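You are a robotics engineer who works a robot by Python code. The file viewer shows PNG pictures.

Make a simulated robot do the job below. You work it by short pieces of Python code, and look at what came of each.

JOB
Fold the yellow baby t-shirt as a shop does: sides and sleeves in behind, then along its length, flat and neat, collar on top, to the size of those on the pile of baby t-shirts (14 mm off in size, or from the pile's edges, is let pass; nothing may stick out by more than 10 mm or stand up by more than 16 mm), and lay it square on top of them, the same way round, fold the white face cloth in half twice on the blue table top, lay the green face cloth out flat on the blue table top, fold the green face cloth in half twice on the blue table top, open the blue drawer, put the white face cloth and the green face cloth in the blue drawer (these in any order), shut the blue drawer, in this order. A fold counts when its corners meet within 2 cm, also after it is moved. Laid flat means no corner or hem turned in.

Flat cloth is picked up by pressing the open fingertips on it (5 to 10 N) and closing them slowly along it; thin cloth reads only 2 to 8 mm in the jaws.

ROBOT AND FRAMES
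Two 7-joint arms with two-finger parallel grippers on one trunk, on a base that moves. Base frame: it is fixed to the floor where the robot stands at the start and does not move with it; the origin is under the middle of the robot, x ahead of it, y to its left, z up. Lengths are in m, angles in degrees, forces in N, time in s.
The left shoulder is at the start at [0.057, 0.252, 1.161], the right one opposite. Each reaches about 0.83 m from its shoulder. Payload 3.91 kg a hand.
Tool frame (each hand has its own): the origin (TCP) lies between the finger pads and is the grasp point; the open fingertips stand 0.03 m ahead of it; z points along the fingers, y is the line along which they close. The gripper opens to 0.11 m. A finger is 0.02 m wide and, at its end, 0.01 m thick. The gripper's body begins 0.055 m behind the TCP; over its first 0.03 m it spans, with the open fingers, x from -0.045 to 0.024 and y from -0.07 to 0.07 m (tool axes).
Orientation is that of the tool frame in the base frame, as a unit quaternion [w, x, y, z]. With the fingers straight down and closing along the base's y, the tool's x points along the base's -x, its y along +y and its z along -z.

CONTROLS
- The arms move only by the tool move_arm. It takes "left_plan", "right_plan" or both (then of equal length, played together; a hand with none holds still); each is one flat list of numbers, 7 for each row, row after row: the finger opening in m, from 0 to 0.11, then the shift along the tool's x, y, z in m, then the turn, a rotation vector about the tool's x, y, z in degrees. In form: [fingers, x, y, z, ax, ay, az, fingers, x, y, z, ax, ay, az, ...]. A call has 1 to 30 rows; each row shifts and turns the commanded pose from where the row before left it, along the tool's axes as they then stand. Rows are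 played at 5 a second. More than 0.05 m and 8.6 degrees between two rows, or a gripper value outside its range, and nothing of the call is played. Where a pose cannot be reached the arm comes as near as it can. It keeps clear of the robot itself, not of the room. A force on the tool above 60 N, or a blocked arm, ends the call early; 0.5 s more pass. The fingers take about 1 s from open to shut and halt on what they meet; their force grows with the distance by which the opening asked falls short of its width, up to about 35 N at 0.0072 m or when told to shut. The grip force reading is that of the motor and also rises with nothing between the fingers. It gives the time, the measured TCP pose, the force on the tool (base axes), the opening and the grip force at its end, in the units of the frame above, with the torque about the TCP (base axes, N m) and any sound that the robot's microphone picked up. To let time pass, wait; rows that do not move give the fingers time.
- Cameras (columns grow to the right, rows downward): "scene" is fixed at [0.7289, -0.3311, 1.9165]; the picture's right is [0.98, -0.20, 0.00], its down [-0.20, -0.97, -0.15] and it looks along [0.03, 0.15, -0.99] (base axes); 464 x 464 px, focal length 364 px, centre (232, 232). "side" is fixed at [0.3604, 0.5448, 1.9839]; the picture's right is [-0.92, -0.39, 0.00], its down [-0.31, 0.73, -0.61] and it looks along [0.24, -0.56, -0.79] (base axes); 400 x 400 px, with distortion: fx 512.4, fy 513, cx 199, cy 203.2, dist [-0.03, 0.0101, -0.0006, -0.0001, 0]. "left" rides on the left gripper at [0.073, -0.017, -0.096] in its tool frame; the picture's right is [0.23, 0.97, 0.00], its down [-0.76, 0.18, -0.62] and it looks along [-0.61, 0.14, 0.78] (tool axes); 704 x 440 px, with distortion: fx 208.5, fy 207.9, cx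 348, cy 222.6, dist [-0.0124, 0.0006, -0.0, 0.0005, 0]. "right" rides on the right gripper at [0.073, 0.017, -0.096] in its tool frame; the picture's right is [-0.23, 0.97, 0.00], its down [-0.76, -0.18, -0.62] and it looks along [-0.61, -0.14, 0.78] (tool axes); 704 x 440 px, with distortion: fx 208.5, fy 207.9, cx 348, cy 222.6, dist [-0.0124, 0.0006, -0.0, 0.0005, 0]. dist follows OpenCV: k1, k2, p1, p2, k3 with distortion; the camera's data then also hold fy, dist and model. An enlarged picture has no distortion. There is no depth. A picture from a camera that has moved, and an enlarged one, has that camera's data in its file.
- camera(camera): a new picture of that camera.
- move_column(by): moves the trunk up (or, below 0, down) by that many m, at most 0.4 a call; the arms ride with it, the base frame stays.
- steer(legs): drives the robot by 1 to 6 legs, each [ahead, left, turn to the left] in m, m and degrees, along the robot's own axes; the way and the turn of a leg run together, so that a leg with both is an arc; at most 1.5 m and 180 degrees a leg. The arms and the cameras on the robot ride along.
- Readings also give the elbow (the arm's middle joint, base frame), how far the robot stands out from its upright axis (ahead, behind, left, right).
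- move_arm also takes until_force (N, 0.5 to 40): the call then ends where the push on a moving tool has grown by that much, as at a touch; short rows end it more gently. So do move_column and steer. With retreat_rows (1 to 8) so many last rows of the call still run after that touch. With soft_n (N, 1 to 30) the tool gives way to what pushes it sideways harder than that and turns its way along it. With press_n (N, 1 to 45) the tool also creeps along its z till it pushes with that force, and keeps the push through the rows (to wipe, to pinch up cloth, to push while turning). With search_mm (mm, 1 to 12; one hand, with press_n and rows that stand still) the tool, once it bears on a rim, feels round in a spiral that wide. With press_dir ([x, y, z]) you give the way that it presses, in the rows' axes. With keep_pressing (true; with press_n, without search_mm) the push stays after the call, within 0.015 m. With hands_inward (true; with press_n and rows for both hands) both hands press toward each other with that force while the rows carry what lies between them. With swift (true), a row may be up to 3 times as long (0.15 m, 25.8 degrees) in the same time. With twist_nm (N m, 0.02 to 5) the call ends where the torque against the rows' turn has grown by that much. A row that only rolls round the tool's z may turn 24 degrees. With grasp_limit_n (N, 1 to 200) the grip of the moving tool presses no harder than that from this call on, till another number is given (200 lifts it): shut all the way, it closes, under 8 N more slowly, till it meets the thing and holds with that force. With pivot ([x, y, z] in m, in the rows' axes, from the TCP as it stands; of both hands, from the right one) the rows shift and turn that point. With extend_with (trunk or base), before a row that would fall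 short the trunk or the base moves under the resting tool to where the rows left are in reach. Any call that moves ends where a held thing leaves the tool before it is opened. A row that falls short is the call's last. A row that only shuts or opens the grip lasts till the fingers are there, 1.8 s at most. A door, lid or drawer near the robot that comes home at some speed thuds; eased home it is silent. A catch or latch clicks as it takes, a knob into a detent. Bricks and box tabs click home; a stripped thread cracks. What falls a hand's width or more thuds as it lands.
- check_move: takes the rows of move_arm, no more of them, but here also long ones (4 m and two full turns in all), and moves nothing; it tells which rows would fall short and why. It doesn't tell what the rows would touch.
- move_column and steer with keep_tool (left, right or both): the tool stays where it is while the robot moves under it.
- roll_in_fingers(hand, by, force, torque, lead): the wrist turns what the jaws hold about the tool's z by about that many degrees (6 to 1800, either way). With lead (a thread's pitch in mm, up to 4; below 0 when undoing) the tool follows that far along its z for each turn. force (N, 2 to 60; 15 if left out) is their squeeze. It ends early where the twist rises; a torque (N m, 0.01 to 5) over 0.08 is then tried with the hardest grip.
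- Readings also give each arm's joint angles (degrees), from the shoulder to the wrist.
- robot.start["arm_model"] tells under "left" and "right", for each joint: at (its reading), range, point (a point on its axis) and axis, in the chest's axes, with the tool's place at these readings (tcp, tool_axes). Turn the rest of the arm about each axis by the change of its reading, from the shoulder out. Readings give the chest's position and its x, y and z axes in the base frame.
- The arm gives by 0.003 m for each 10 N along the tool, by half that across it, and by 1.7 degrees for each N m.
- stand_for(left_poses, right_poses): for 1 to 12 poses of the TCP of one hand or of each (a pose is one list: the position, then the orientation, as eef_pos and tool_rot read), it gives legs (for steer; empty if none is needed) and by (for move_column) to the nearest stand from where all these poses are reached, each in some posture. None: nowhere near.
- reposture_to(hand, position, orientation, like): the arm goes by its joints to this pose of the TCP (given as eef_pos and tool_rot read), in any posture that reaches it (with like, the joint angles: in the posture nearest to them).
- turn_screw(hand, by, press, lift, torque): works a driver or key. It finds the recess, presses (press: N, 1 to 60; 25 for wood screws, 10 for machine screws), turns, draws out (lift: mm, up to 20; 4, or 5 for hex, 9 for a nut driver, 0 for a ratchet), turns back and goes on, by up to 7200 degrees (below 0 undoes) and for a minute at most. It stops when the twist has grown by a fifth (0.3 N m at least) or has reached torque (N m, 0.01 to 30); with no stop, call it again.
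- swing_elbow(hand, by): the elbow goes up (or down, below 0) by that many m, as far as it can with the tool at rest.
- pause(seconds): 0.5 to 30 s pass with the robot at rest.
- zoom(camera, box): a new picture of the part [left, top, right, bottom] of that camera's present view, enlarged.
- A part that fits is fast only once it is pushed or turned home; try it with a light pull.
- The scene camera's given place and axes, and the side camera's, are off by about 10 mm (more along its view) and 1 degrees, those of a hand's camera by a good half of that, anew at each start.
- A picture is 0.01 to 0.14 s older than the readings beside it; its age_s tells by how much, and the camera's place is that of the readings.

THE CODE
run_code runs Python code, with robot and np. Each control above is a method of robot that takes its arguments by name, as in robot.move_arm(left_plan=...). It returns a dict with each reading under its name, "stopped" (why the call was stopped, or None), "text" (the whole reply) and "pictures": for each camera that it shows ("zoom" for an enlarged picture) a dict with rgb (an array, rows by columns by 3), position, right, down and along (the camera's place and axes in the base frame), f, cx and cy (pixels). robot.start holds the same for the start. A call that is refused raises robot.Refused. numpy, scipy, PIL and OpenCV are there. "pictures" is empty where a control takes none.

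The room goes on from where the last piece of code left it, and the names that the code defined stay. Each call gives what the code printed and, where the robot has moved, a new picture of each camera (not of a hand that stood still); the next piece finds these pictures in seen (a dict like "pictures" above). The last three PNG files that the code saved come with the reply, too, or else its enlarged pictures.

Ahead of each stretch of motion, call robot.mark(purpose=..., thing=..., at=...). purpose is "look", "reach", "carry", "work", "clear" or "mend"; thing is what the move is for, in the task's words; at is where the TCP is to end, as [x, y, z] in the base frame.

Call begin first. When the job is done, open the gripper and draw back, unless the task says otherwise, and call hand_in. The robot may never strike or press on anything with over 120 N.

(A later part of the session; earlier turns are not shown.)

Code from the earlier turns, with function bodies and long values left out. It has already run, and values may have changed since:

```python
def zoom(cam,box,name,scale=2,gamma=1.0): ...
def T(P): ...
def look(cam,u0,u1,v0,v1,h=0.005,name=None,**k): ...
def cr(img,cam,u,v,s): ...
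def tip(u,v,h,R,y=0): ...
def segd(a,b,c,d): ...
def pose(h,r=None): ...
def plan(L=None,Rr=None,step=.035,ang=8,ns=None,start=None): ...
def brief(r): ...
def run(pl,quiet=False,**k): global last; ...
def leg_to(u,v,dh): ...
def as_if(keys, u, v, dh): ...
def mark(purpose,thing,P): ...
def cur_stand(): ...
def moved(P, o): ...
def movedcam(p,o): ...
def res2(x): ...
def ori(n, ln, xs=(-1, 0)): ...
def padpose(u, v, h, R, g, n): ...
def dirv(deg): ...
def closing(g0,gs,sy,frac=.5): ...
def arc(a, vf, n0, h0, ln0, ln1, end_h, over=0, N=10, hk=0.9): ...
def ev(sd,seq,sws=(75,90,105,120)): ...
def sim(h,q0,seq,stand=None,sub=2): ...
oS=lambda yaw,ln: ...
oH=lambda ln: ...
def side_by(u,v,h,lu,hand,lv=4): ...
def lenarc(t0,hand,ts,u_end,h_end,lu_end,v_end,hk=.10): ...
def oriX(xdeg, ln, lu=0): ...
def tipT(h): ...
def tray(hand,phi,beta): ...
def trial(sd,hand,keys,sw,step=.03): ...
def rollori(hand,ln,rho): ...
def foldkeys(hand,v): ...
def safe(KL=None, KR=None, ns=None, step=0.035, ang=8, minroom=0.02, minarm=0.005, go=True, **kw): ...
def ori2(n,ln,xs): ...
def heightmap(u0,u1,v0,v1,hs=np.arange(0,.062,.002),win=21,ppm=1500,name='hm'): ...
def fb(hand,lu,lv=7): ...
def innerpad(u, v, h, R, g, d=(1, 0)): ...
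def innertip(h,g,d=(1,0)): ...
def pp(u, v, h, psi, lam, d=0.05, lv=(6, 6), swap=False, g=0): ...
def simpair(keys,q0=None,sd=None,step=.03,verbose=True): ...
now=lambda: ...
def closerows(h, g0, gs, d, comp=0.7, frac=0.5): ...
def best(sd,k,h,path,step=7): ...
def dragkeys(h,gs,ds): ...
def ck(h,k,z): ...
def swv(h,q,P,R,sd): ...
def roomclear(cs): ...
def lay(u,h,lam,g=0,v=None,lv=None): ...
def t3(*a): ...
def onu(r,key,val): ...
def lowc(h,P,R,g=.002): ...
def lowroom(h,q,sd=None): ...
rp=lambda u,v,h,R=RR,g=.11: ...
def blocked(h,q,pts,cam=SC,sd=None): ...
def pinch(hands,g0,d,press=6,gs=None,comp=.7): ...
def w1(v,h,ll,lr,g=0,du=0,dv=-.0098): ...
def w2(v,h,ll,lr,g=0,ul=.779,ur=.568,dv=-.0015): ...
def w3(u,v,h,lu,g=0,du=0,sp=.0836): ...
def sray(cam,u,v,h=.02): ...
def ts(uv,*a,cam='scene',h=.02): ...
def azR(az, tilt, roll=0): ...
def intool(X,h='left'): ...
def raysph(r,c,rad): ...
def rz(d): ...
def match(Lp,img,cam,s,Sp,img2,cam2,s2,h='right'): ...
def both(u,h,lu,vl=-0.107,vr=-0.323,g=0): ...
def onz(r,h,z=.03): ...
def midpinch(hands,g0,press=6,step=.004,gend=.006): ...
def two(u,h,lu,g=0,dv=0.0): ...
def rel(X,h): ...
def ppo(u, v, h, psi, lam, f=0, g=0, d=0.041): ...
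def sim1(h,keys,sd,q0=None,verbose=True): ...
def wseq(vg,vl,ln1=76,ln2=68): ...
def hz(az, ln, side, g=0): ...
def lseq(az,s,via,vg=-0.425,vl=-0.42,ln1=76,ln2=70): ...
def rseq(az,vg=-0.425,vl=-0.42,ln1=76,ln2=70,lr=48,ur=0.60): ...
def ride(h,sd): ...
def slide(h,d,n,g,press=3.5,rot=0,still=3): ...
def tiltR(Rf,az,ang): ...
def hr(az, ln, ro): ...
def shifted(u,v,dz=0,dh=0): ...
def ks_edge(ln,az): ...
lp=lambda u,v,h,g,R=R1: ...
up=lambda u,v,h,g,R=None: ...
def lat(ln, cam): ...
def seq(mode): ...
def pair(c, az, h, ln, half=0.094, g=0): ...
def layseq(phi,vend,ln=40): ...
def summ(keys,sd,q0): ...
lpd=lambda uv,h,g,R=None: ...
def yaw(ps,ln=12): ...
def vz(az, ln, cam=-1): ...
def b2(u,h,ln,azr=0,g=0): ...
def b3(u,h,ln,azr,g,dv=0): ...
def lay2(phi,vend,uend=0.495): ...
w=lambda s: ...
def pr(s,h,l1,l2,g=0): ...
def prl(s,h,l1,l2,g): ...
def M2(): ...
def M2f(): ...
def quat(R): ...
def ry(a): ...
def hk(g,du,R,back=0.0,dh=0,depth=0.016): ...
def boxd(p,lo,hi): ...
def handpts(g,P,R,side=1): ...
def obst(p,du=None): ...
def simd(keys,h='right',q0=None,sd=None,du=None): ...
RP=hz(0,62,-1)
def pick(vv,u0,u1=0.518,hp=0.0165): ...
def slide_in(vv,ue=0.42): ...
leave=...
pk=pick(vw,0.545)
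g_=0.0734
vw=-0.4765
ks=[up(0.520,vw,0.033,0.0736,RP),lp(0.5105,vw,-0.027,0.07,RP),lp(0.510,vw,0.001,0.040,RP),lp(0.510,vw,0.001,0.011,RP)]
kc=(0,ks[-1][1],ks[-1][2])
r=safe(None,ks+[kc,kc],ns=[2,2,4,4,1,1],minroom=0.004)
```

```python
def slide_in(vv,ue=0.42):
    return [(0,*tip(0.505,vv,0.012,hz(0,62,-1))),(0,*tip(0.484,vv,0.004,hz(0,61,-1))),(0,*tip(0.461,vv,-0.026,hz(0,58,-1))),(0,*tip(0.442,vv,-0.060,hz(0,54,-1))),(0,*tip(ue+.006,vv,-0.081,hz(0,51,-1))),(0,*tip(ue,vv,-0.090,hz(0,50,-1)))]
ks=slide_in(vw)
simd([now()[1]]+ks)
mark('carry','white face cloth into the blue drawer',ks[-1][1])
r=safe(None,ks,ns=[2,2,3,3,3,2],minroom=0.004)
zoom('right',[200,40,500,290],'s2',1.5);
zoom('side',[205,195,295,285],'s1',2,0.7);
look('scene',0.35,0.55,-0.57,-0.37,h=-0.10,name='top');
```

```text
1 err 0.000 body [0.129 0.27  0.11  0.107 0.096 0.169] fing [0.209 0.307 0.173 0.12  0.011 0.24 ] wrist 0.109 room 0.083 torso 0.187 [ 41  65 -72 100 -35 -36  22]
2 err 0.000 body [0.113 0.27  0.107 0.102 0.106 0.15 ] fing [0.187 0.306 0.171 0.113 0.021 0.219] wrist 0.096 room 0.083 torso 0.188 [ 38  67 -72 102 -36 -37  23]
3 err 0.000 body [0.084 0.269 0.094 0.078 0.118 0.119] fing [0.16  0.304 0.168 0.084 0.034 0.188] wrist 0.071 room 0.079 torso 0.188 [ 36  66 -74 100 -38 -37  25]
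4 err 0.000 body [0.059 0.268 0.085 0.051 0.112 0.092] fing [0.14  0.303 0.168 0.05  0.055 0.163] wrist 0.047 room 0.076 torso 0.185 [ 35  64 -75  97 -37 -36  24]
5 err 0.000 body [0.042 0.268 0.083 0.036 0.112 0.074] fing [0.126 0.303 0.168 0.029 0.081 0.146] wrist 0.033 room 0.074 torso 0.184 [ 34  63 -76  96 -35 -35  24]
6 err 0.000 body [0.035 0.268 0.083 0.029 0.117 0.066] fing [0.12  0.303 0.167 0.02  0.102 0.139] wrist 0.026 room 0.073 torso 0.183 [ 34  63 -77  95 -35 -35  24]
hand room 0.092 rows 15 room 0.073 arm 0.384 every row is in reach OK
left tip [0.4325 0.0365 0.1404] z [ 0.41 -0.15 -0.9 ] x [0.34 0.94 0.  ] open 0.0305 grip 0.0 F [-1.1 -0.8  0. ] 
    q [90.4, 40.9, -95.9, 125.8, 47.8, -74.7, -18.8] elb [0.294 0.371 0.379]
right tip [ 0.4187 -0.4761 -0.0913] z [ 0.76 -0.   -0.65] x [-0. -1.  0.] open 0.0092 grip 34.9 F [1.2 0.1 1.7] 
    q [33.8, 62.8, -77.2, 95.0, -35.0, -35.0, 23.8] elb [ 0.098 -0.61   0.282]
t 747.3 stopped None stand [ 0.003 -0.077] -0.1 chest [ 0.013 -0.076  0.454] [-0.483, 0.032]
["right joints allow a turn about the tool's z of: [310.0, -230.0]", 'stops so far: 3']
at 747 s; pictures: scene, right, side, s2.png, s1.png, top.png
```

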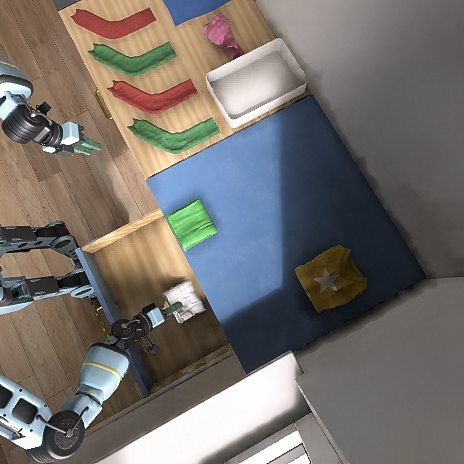

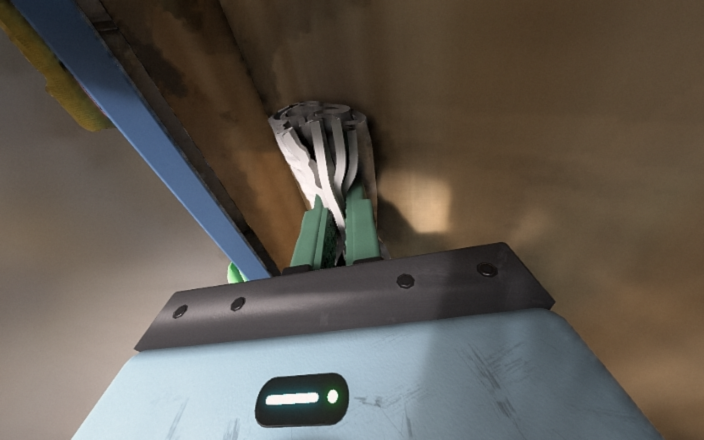

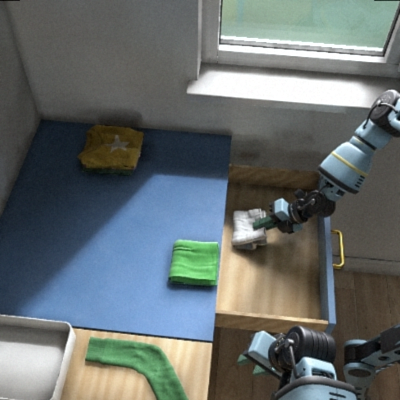

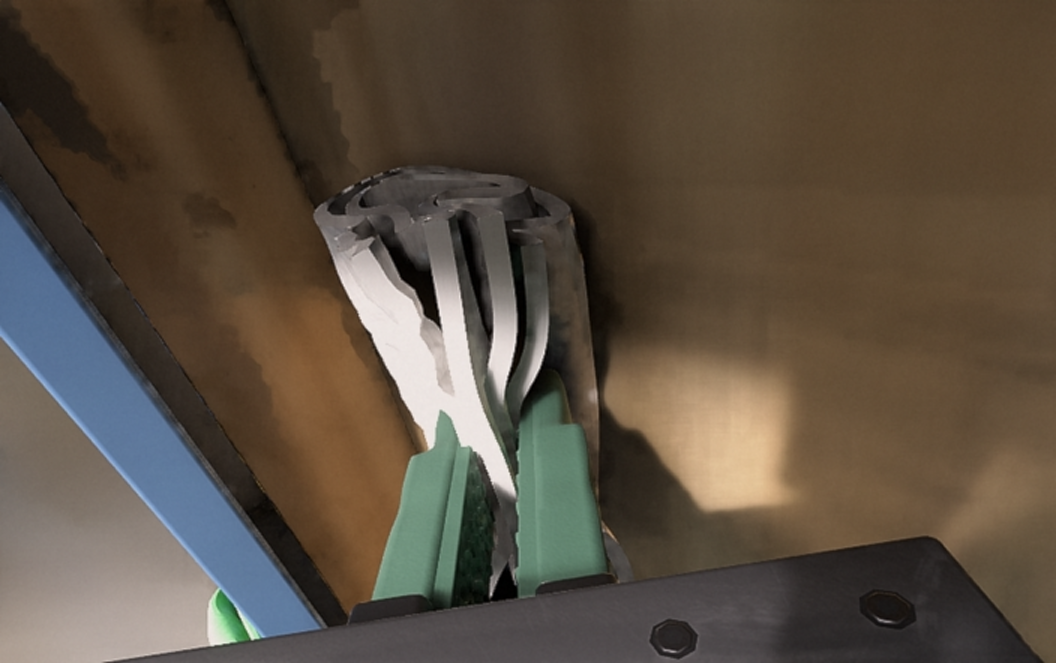

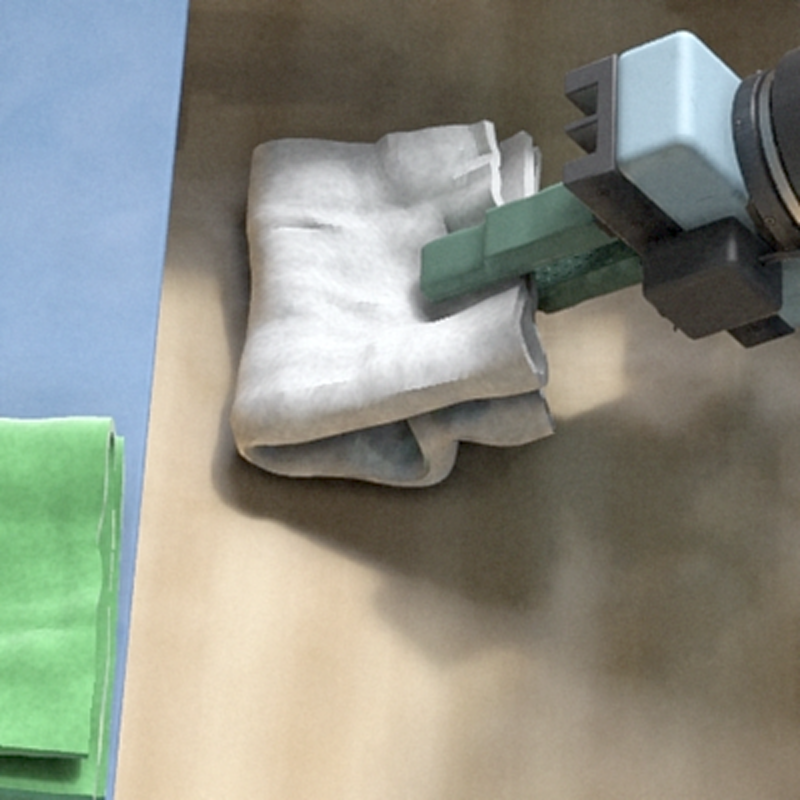

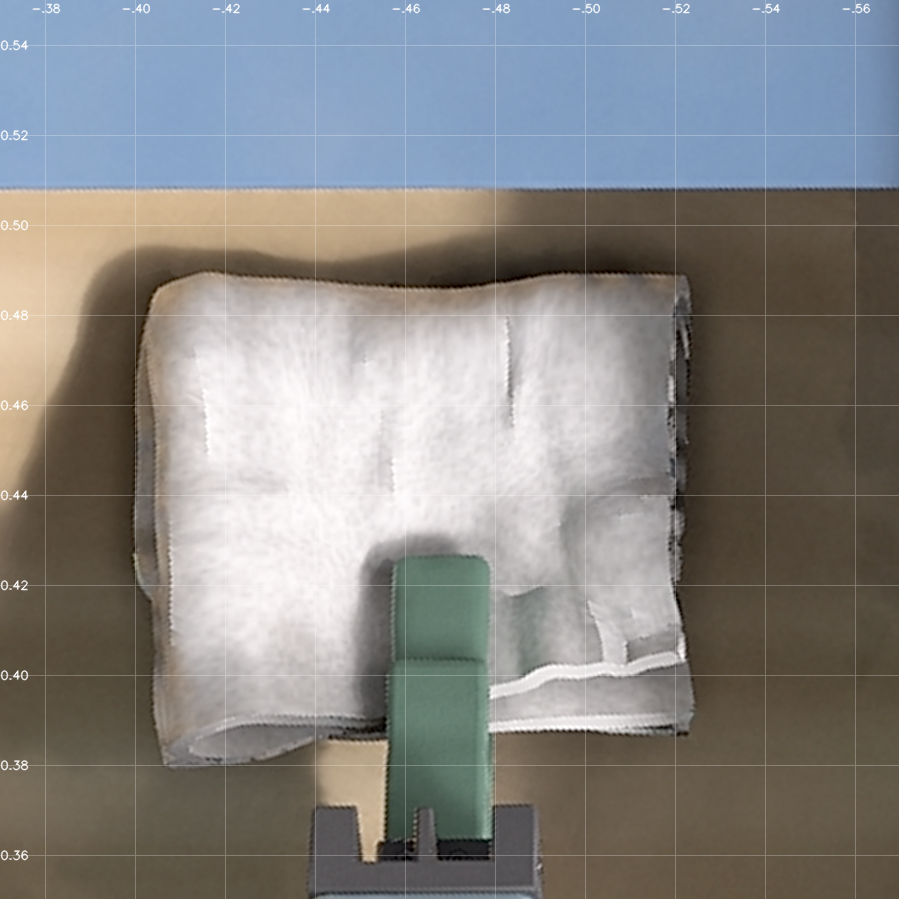

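```python
ks=[(0,*tip(0.420,vw,-0.055,hz(0,54,-1))),(0,*tip(0.437,vw,-0.028,hz(0,62,-1))),(0,*tip(0.472,vw,-0.024,hz(0,68,-1)))]
simd([now()[1]]+ks)
mark('mend','white face cloth',ks[-1][1])
r=safe(None,ks,ns=[3,3,3],minroom=0.004)
zoom('right',[200,40,500,290],'s2',1.5);
zoom('side',[195,180,285,270],'s1',2,0.7);
look('scene',0.40,0.60,-0.57,-0.37,h=-0.06,name='top');
```

```text
1 err 0.000 body [0.038 0.268 0.083 0.035 0.121 0.068] fing [0.118 0.303 0.167 0.028 0.093 0.139] wrist 0.031 room 0.074 torso 0.185 [ 33  67 -76 101 -39 -38  26]
2 err 0.000 body [0.044 0.268 0.087 0.062 0.139 0.082] fing [0.121 0.304 0.167 0.065 0.074 0.148] wrist 0.048 room 0.076 torso 0.189 [ 31  66 -73 101 -49 -41  33]
3 err 0.000 body [0.056 0.268 0.086 0.061 0.117 0.094] fing [0.14  0.304 0.168 0.082 0.04  0.168] wrist 0.039 room 0.072 torso 0.182 [ 32  62 -71  94 -57 -41  39]
hand room 0.114 rows 9 room 0.072 arm 0.384 every row is in reach OK
left tip [0.4325 0.0365 0.1405] z [ 0.41 -0.15 -0.9 ] x [0.34 0.94 0.  ] open 0.0305 grip 0.1 F [-1.1 -0.8  0.1] 
    q [90.4, 40.9, -95.9, 125.8, 47.8, -74.7, -18.8] elb [0.294 0.371 0.379]
right tip [ 0.4718 -0.4768 -0.0258] z [ 0.92  0.   -0.38] x [ 0. -1. -0.] open 0.0092 grip 35.3 F [ 0.4 -0.   0.4] 
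    q [32.5, 62.1, -72.1, 94.3, -56.5, -41.0, 38.8] elb [ 0.097 -0.609  0.279]
t 749.7 stopped None stand [ 0.003 -0.077] -0.1 chest [ 0.013 -0.076  0.454] [-0.483, 0.032]
["right joints allow a turn about the tool's z of: [320.0, -220.0]", 'stops so far: 3']
at 750 s; pictures: scene, right, side, s2.png, s1.png, top.png
```

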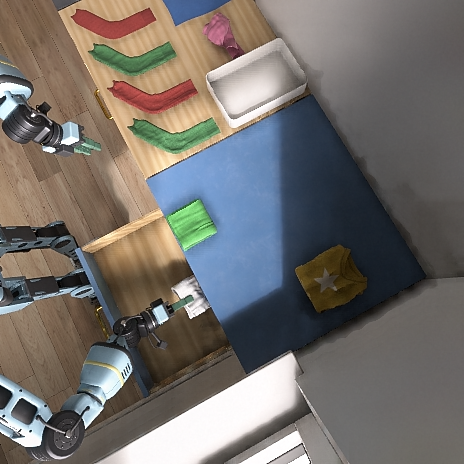

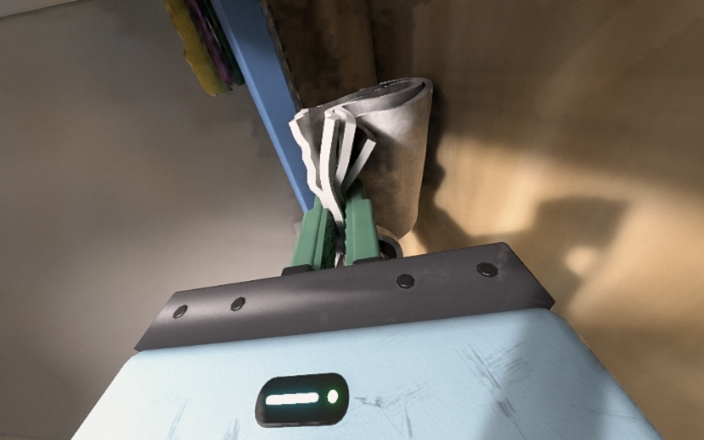

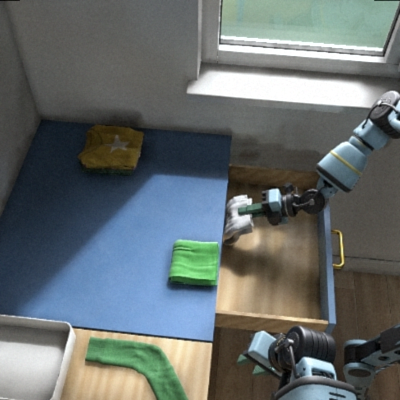

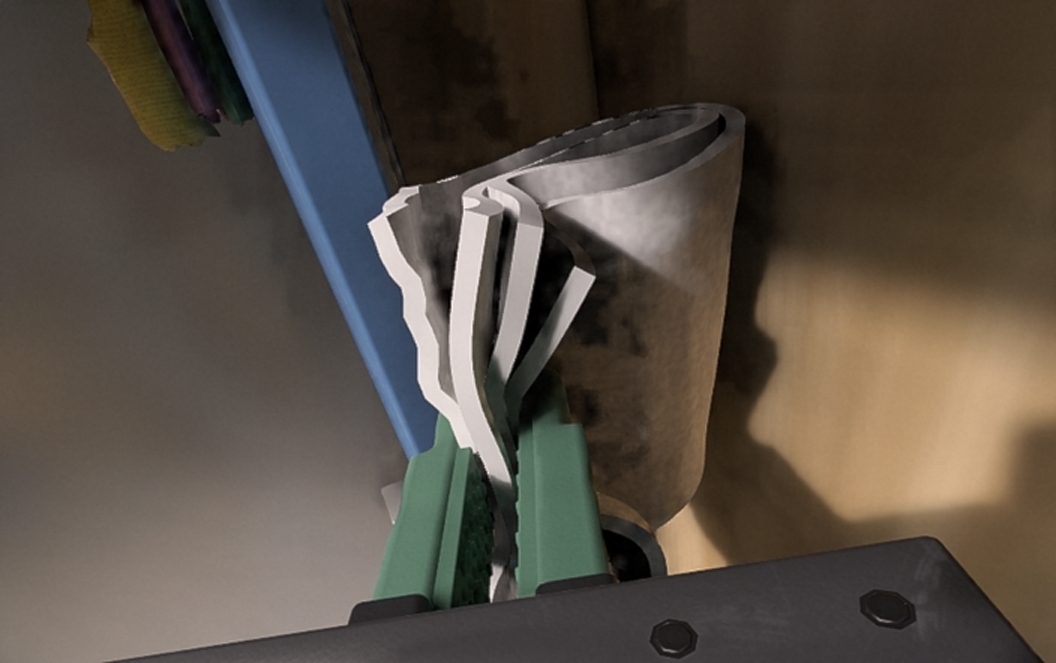

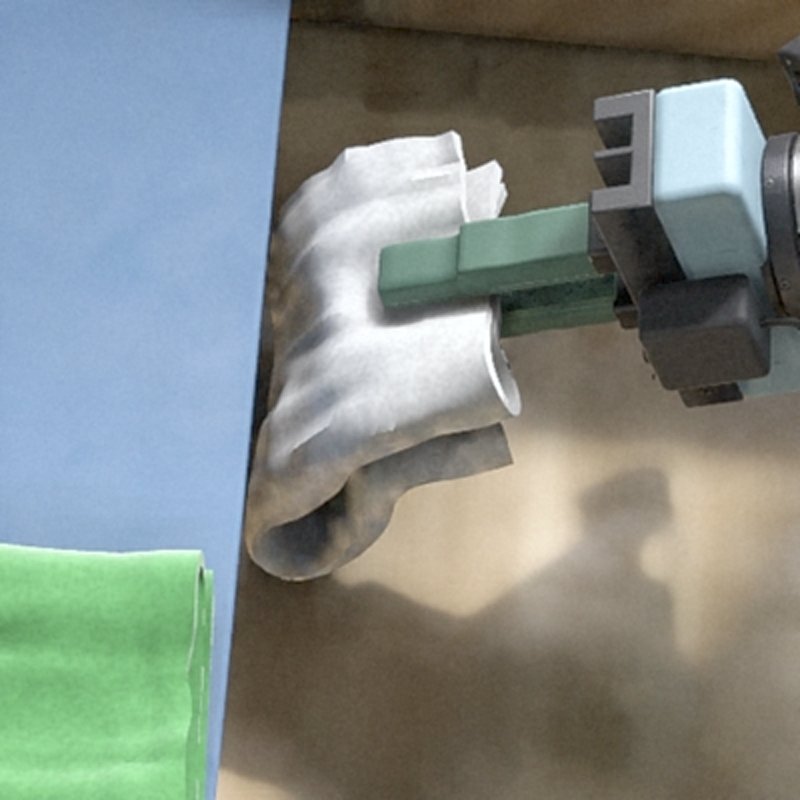

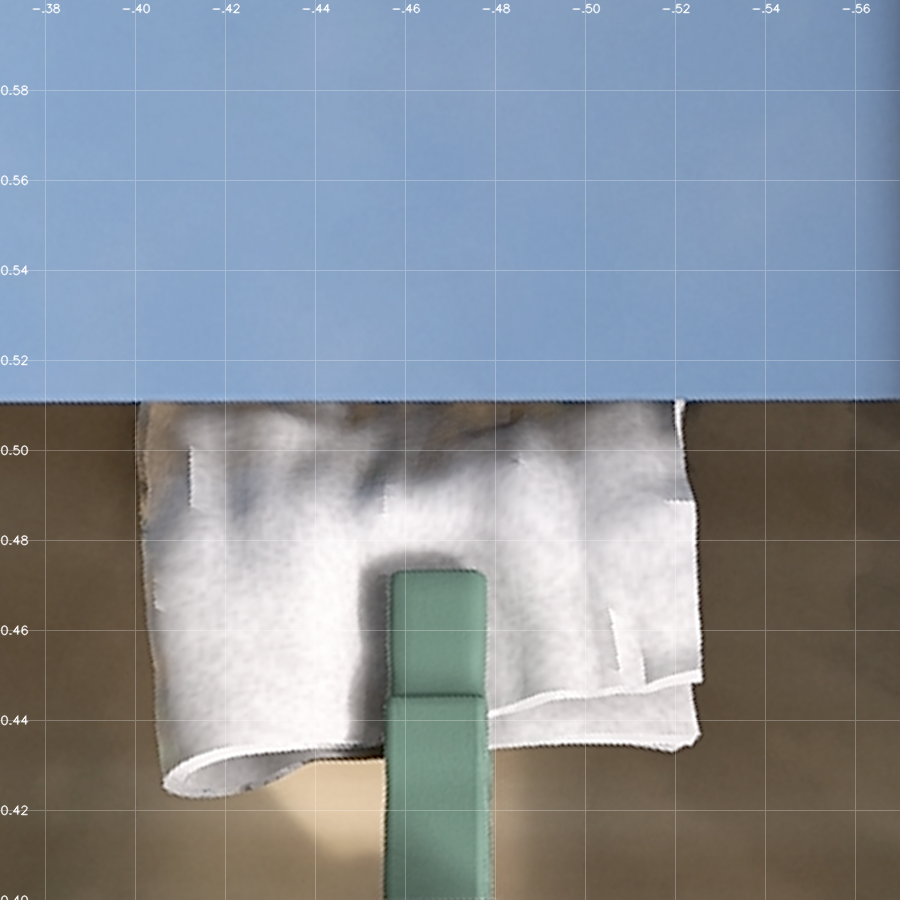

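```python
print('loop bottom right',onu(cr('s2','right',744,118,1.5),'v',-0.528))
print('tube bottom',onu(cr('s1','side',295,579,2),'v',-0.403),onu(cr('s1','side',250,540,2),'v',-0.403))
ks=[(0,*tip(0.447,vw,-0.034,hz(0,64,-1))),(0,*tip(0.423,vw,-0.055,hz(0,56,-1))),(0,*tip(0.408,vw,-0.078,hz(0,50,-1))),(0,*tip(0.398,vw,-0.096,hz(0,46,-1)))]
simd([now()[1]]+ks);
zoom('side',[260,165,345,250],'s3',2,0.7);
```

```text
loop bottom right [ 0.4603 -0.528  -0.0898]
tube bottom [ 0.4975 -0.403  -0.1061] [ 0.5136 -0.403  -0.0844]
1 err 0.000 body [0.05  0.268 0.086 0.058 0.123 0.092] fing [0.142 0.303 0.167 0.075 0.049 0.167] wrist 0.036 room 0.073 torso 0.184 [ 31  64 -73  98 -53 -42  36]
2 err 0.000 body [0.041 0.268 0.085 0.052 0.134 0.076] fing [0.12  0.303 0.168 0.055 0.073 0.145] wrist 0.039 room 0.074 torso 0.187 [ 32  66 -76 100 -43 -39  29]
3 err 0.000 body [0.029 0.268 0.083 0.041 0.132 0.063] fing [0.108 0.303 0.168 0.032 0.097 0.129] wrist 0.036 room 0.076 torso 0.187 [ 33  65 -78  99 -35 -37  24]
4 err 0.000 body [0.023 0.268 0.083 0.031 0.131 0.054] fing [0.101 0.303 0.168 0.015 0.119 0.12 ] wrist 0.029 room 0.075 torso 0.186 [ 35  65 -80  98 -30 -35  21]
at 750 s; pictures: s3.png
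```

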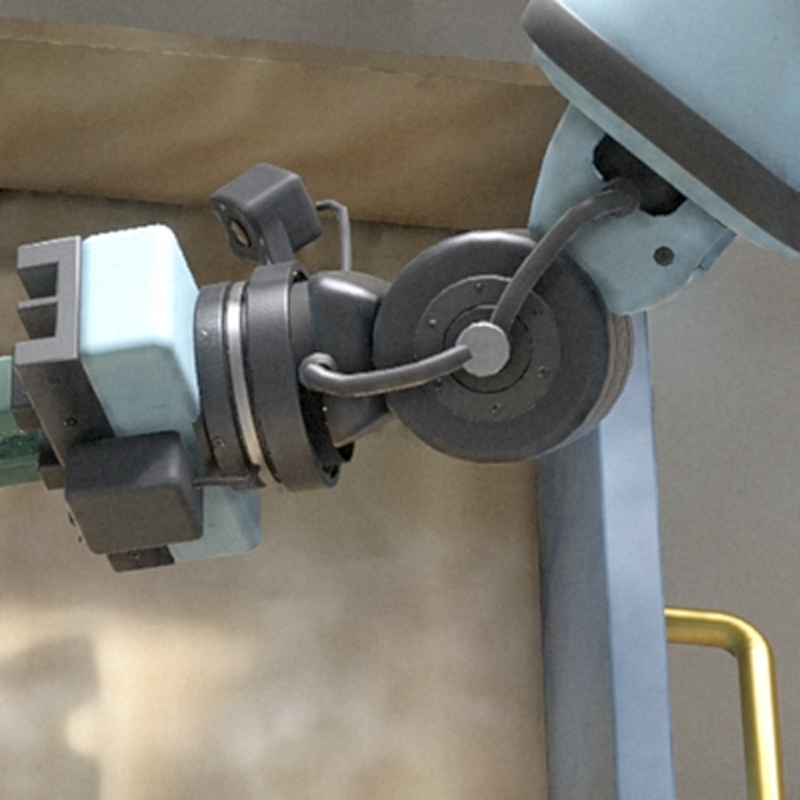

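```python
ks=[(0,*tip(0.469,vw,-0.037,hz(0,67,-1))),(0,*tip(0.443,vw,-0.051,hz(0,60,-1))),(0,*tip(0.421,vw,-0.070,hz(0,53,-1))),(0,*tip(0.408,vw,-0.087,hz(0,48.5,-1))),(0,*tip(0.399,vw,-0.096,hz(0,46.5,-1)))]
simd([now()[1]]+ks)
mark('carry','white face cloth into the blue drawer',ks[-1][1])
r=safe(None,ks,ns=[2,3,3,3,2],minroom=0.004)
zoom('right',[200,40,500,290],'s2',1.5);
zoom('side',[205,195,295,285],'s1',2,0.7);
look('scene',0.34,0.54,-0.57,-0.37,h=-0.10,name='top');
```

```text
1 err 0.000 body [0.058 0.268 0.084 0.05  0.115 0.095] fing [0.162 0.303 0.167 0.072 0.041 0.186] wrist 0.030 room 0.072 torso 0.180 [ 32  61 -72  93 -58 -41  40]
2 err 0.000 body [0.047 0.268 0.084 0.049 0.116 0.086] fing [0.138 0.303 0.168 0.058 0.05  0.162] wrist 0.032 room 0.072 torso 0.182 [ 32  64 -74  97 -48 -39  33]
3 err 0.000 body [0.04  0.268 0.083 0.043 0.125 0.071] fing [0.12  0.303 0.168 0.04  0.079 0.141] wrist 0.035 room 0.074 torso 0.185 [ 33  65 -77  98 -39 -37  27]
4 err 0.000 body [0.03  0.268 0.083 0.035 0.127 0.061] fing [0.109 0.303 0.168 0.024 0.106 0.129] wrist 0.032 room 0.075 torso 0.186 [ 34  65 -79  98 -33 -36  23]
5 err 0.000 body [0.023 0.268 0.083 0.03  0.129 0.053] fing [0.102 0.303 0.168 0.015 0.122 0.121] wrist 0.028 room 0.075 torso 0.186 [ 34  64 -80  97 -31 -35  22]
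hand room 0.111 rows 13 room 0.072 arm 0.384 every row is in reach OK
left tip [0.4325 0.0365 0.1404] z [ 0.41 -0.15 -0.9 ] x [0.34 0.94 0.  ] open 0.0305 grip 0.2 F [-0.8 -0.7 -0.1] 
    q [90.4, 40.9, -95.9, 125.8, 47.8, -74.7, -18.8] elb [0.294 0.371 0.379]
right tip [ 0.3989 -0.4768 -0.0956] z [ 0.73 -0.   -0.68] x [-0. -1.  0.] open 0.0092 grip 35.0 F [ 0.7 -0.   0.5] 
    q [32.8, 64.3, -78.0, 97.2, -32.5, -35.3, 22.1] elb [ 0.092 -0.615  0.288]
t 752.7 stopped None stand [ 0.003 -0.077] -0.1 chest [ 0.013 -0.076  0.454] [-0.483, 0.032]
["right joints allow a turn about the tool's z of: [300.0, -230.0]", 'stops so far: 3']
at 753 s; pictures: scene, right, side, s2.png, s1.png, top.png
```

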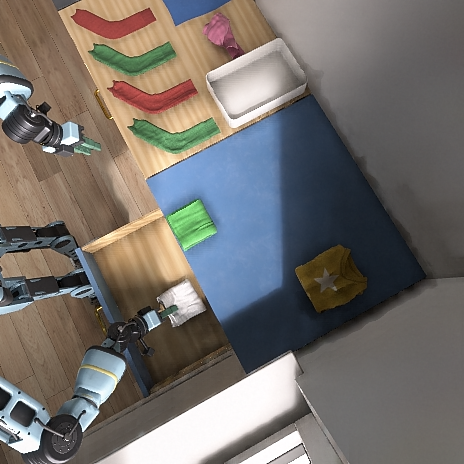

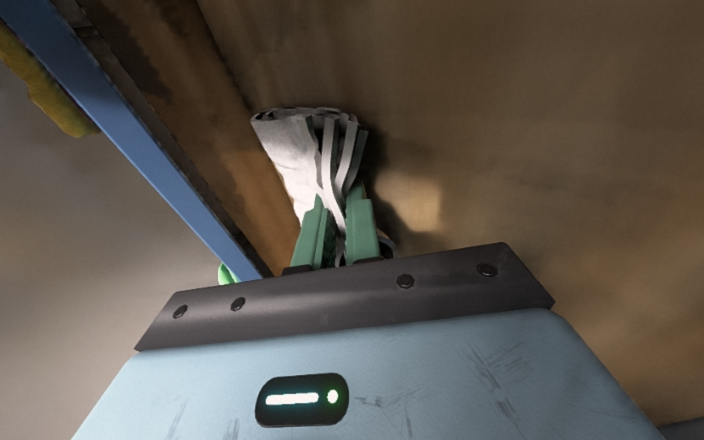

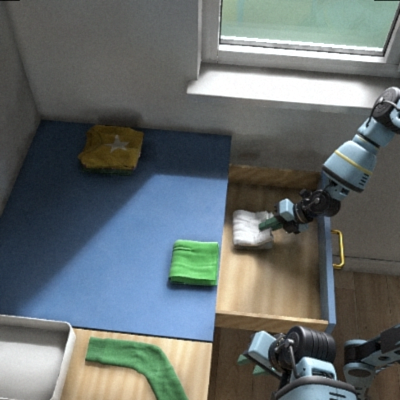

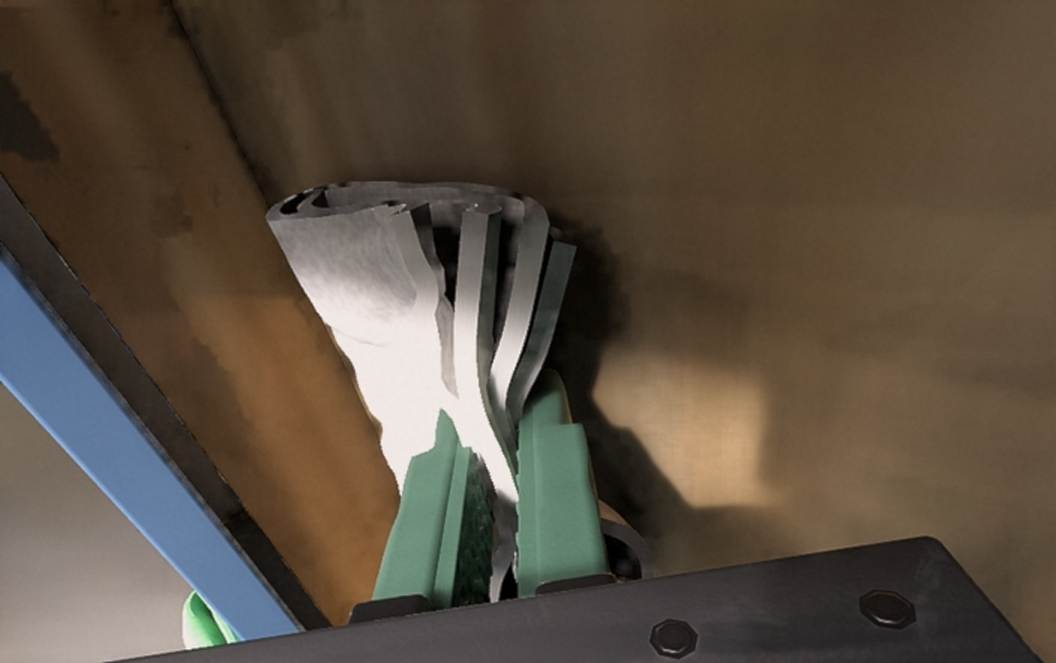

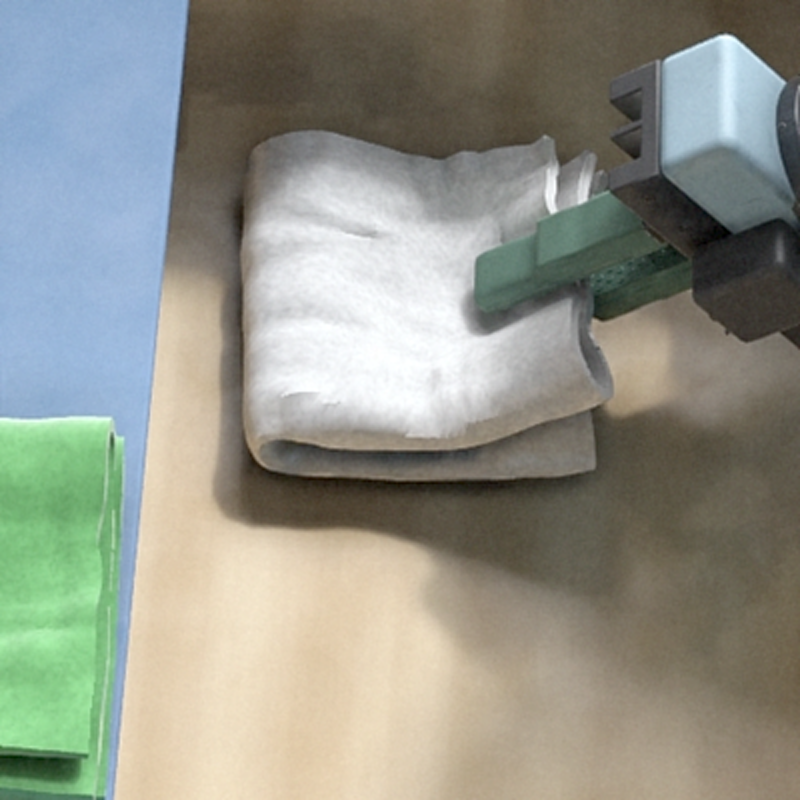

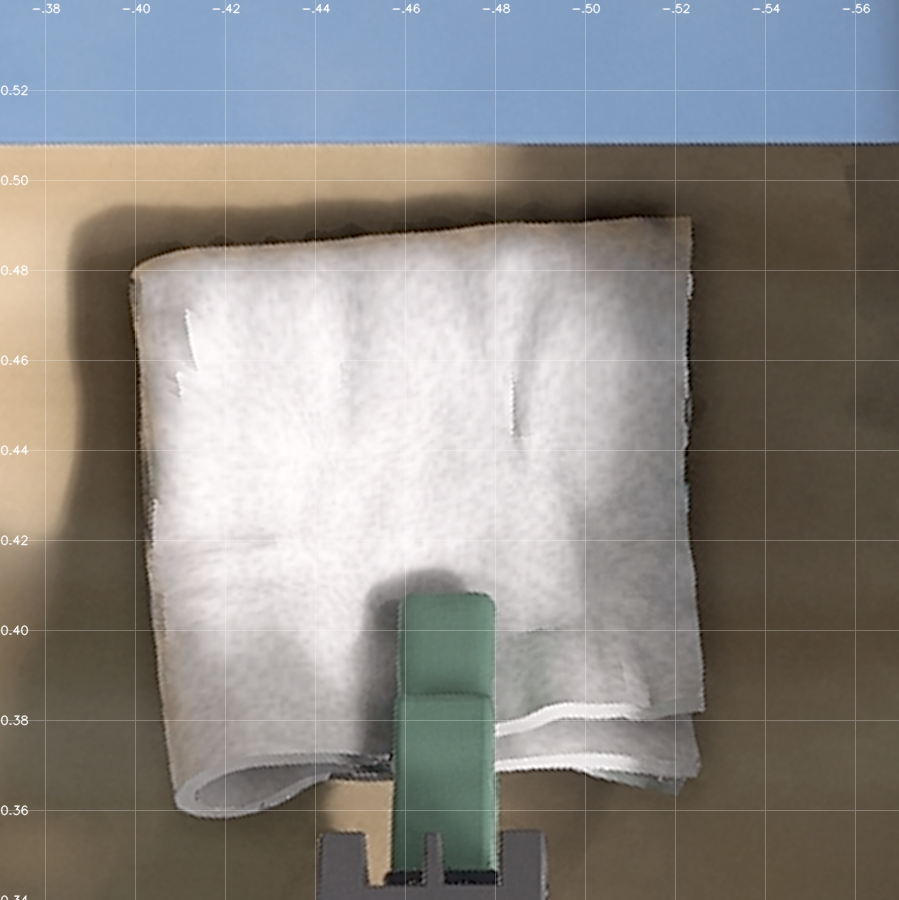

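```python
R1_=hz(0,46.5,-1)
ks=[lp(0.3955,vw,-0.1035,0.011,R1_),lp(0.3955,vw,-0.1040,0.032,R1_),lp(0.371,vw,-0.1025,0.034,hz(0,41,-1)),lp(0.352,vw,-0.080,0.036,hz(0,39,-1)),(0.05,*tip(0.365,vw+0.02,-0.02,hz(0,46,-1)))]
ks[0]=(0,ks[0][1],ks[0][2])
simd([now()[1]]+ks)
print('D',ts((0.382,-0.526),('s1','side',547,137,2),h=-0.10))
print('C',ts((0.368,-0.525),('s1','side',591,152,2),h=-0.10))
print('B',ts((0.3635,-0.521),('s1','side',603,173,2),h=-0.10))
print('low tube',onu(cr('s1','side',400,480,2),'v',-0.402))
```

```text
1 err 0.000 body [0.024 0.268 0.083 0.026 0.131 0.051] fing [0.102 0.303 0.168 0.011 0.129 0.12 ] wrist 0.024 room 0.074 torso 0.185 [ 33  64 -78  96 -31 -35  21]
2 err 0.000 body [0.028 0.268 0.083 0.029 0.124 0.056] fing [0.098 0.303 0.168 0.007 0.104 0.116] wrist 0.028 room 0.074 torso 0.185 [ 35  64 -79  97 -29 -35  20]
3 err 0.000 body [0.02  0.268 0.083 0.037 0.125 0.052] fing [0.078 0.303 0.168 0.008 0.107 0.097] wrist 0.038 room 0.077 torso 0.187 [ 37  67 -82 101 -19 -35  13]
4 err 0.000 body [0.016 0.268 0.084 0.051 0.143 0.049] fing [0.061 0.303 0.167 0.014 0.126 0.088] wrist 0.053 room 0.084 torso 0.191 [ 38  72 -83 108 -15 -37  10]
5 err 0.000 body [0.017 0.25  0.095 0.077 0.161 0.057] fing [0.055 0.284 0.169 0.039 0.127 0.088] wrist 0.079 room 0.091 torso 0.196 [ 36  75 -81 118 -24 -44  15]
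D (array([ 0.3871, -0.5257, -0.0814]), array([0.0019, 0.0019]))
C (array([ 0.3718, -0.5248, -0.0869]), array([0.0014, 0.0014]))
B (array([ 0.3665, -0.5208, -0.093 ]), array([0.0017, 0.0017]))
low tube [ 0.4314 -0.402  -0.1152]
at 753 s; pictures: none, as the robot has not moved
```

```python
ks[3]=lp(0.357,vw,-0.082,0.036,hz(0,39,-1))
ks[4]=(0.055,*tip(0.385,vw+0.05,-0.015,hz(0,48,-1)))
mark('clear','white face cloth',ks[-1][1])
r=safe(None,[ks[0],ks[1],ks[1]]+ks[2:],ns=[1,3,1,4,2,4],minroom=0.004)
zoom('right',[200,0,500,250],'s2',1.5);
zoom('side',[205,195,295,285],'s1',2,0.7);
look('scene',0.33,0.53,-0.57,-0.37,h=-0.10,name='top');
```

```text
hand room 0.130 rows 15 room 0.074 arm 0.384 every row is in reach OK
left tip [0.4324 0.0363 0.1404] z [ 0.41 -0.15 -0.9 ] x [0.34 0.94 0.  ] open 0.0305 grip 0.1 F [-1.2 -0.9  0. ] 
    q [90.5, 40.9, -95.8, 125.9, 47.8, -74.8, -18.7] elb [0.294 0.372 0.378]
right tip [ 0.3853 -0.4267 -0.015 ] z [ 0.74  0.   -0.67] x [ 0. -1. -0.] open 0.0552 grip 0.1 F [ 0.5 -0.1  0.1] 
    q [38.3, 70.8, -81.1, 118.3, -21.0, -48.4, 11.2] elb [ 0.093 -0.633  0.324]
t 756.3 stopped None stand [ 0.003 -0.077] -0.1 chest [ 0.013 -0.076  0.453] [-0.483, 0.032]
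["right joints allow a turn about the tool's z of: [290.0, -210.0]", 'stops so far: 3']
at 756 s; pictures: scene, right, side, s2.png, s1.png, top.png
```

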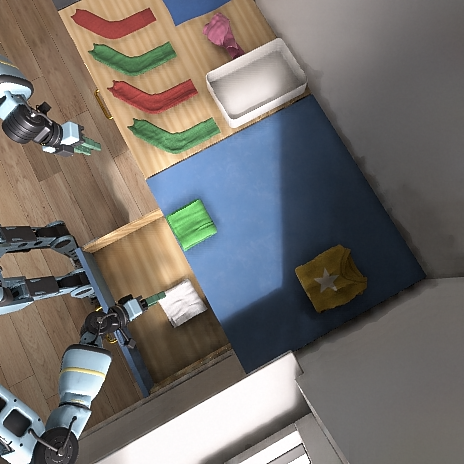

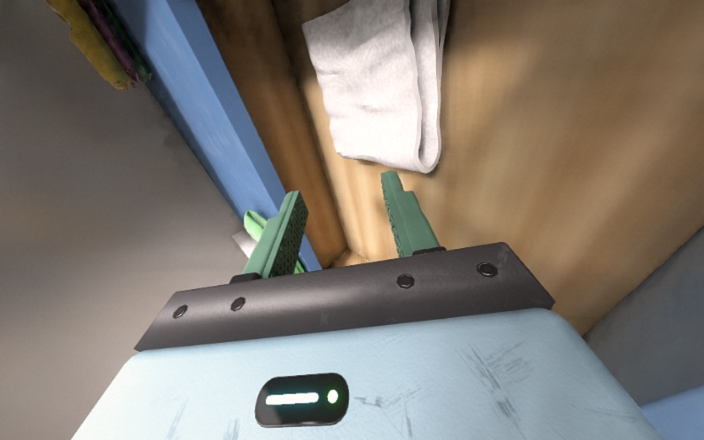

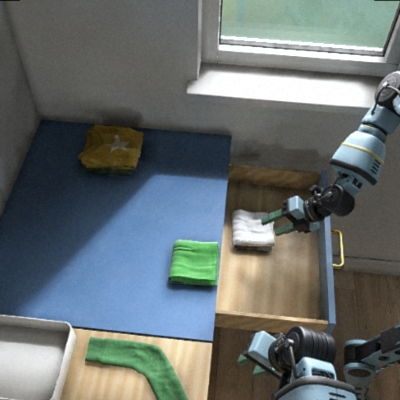

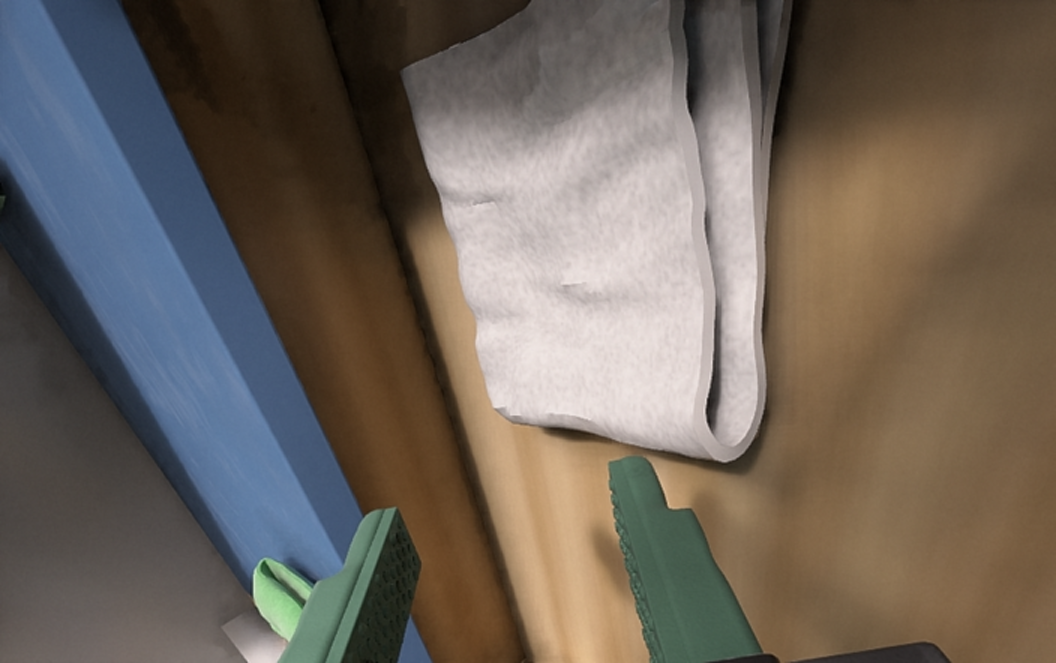

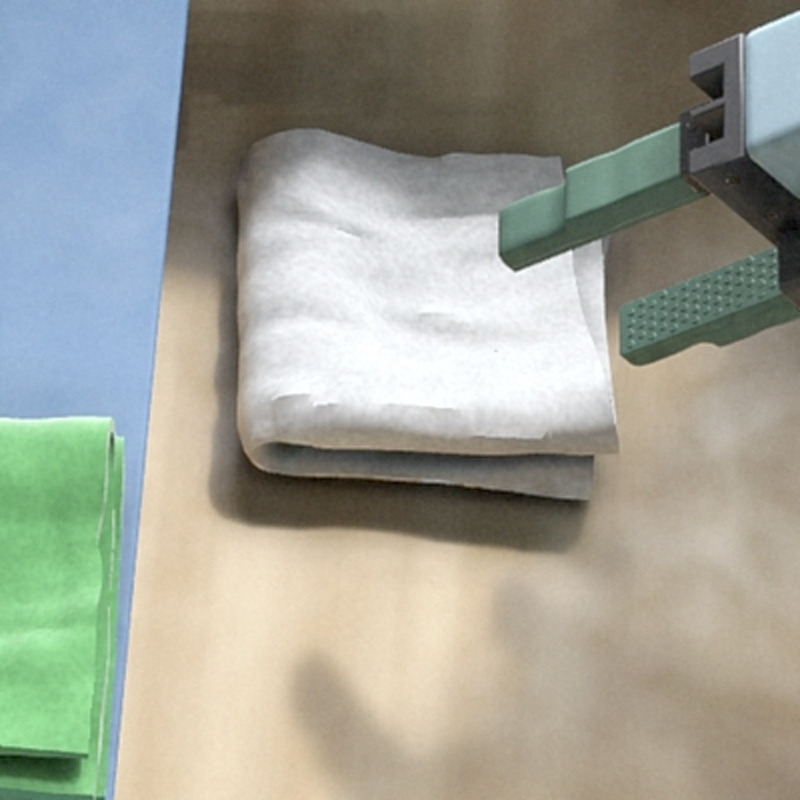

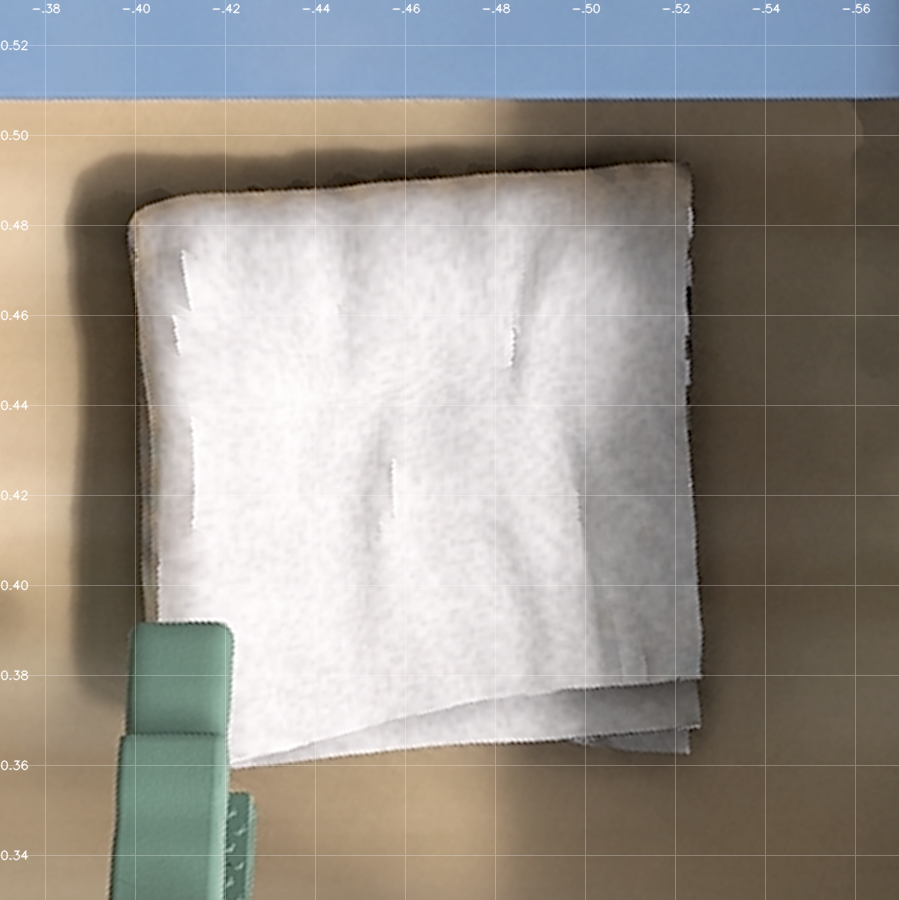

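```python
zoom('right',[380,0,470,70],'s2',1.5,0.7);
look('scene',0.345,0.405,-0.54,-0.48,h=-0.10,name='top');
zoom('side',[255,203,283,231],'s1',2,0.6);
```

```text
at 756 s; pictures: s2.png, top.png, s1.png
```

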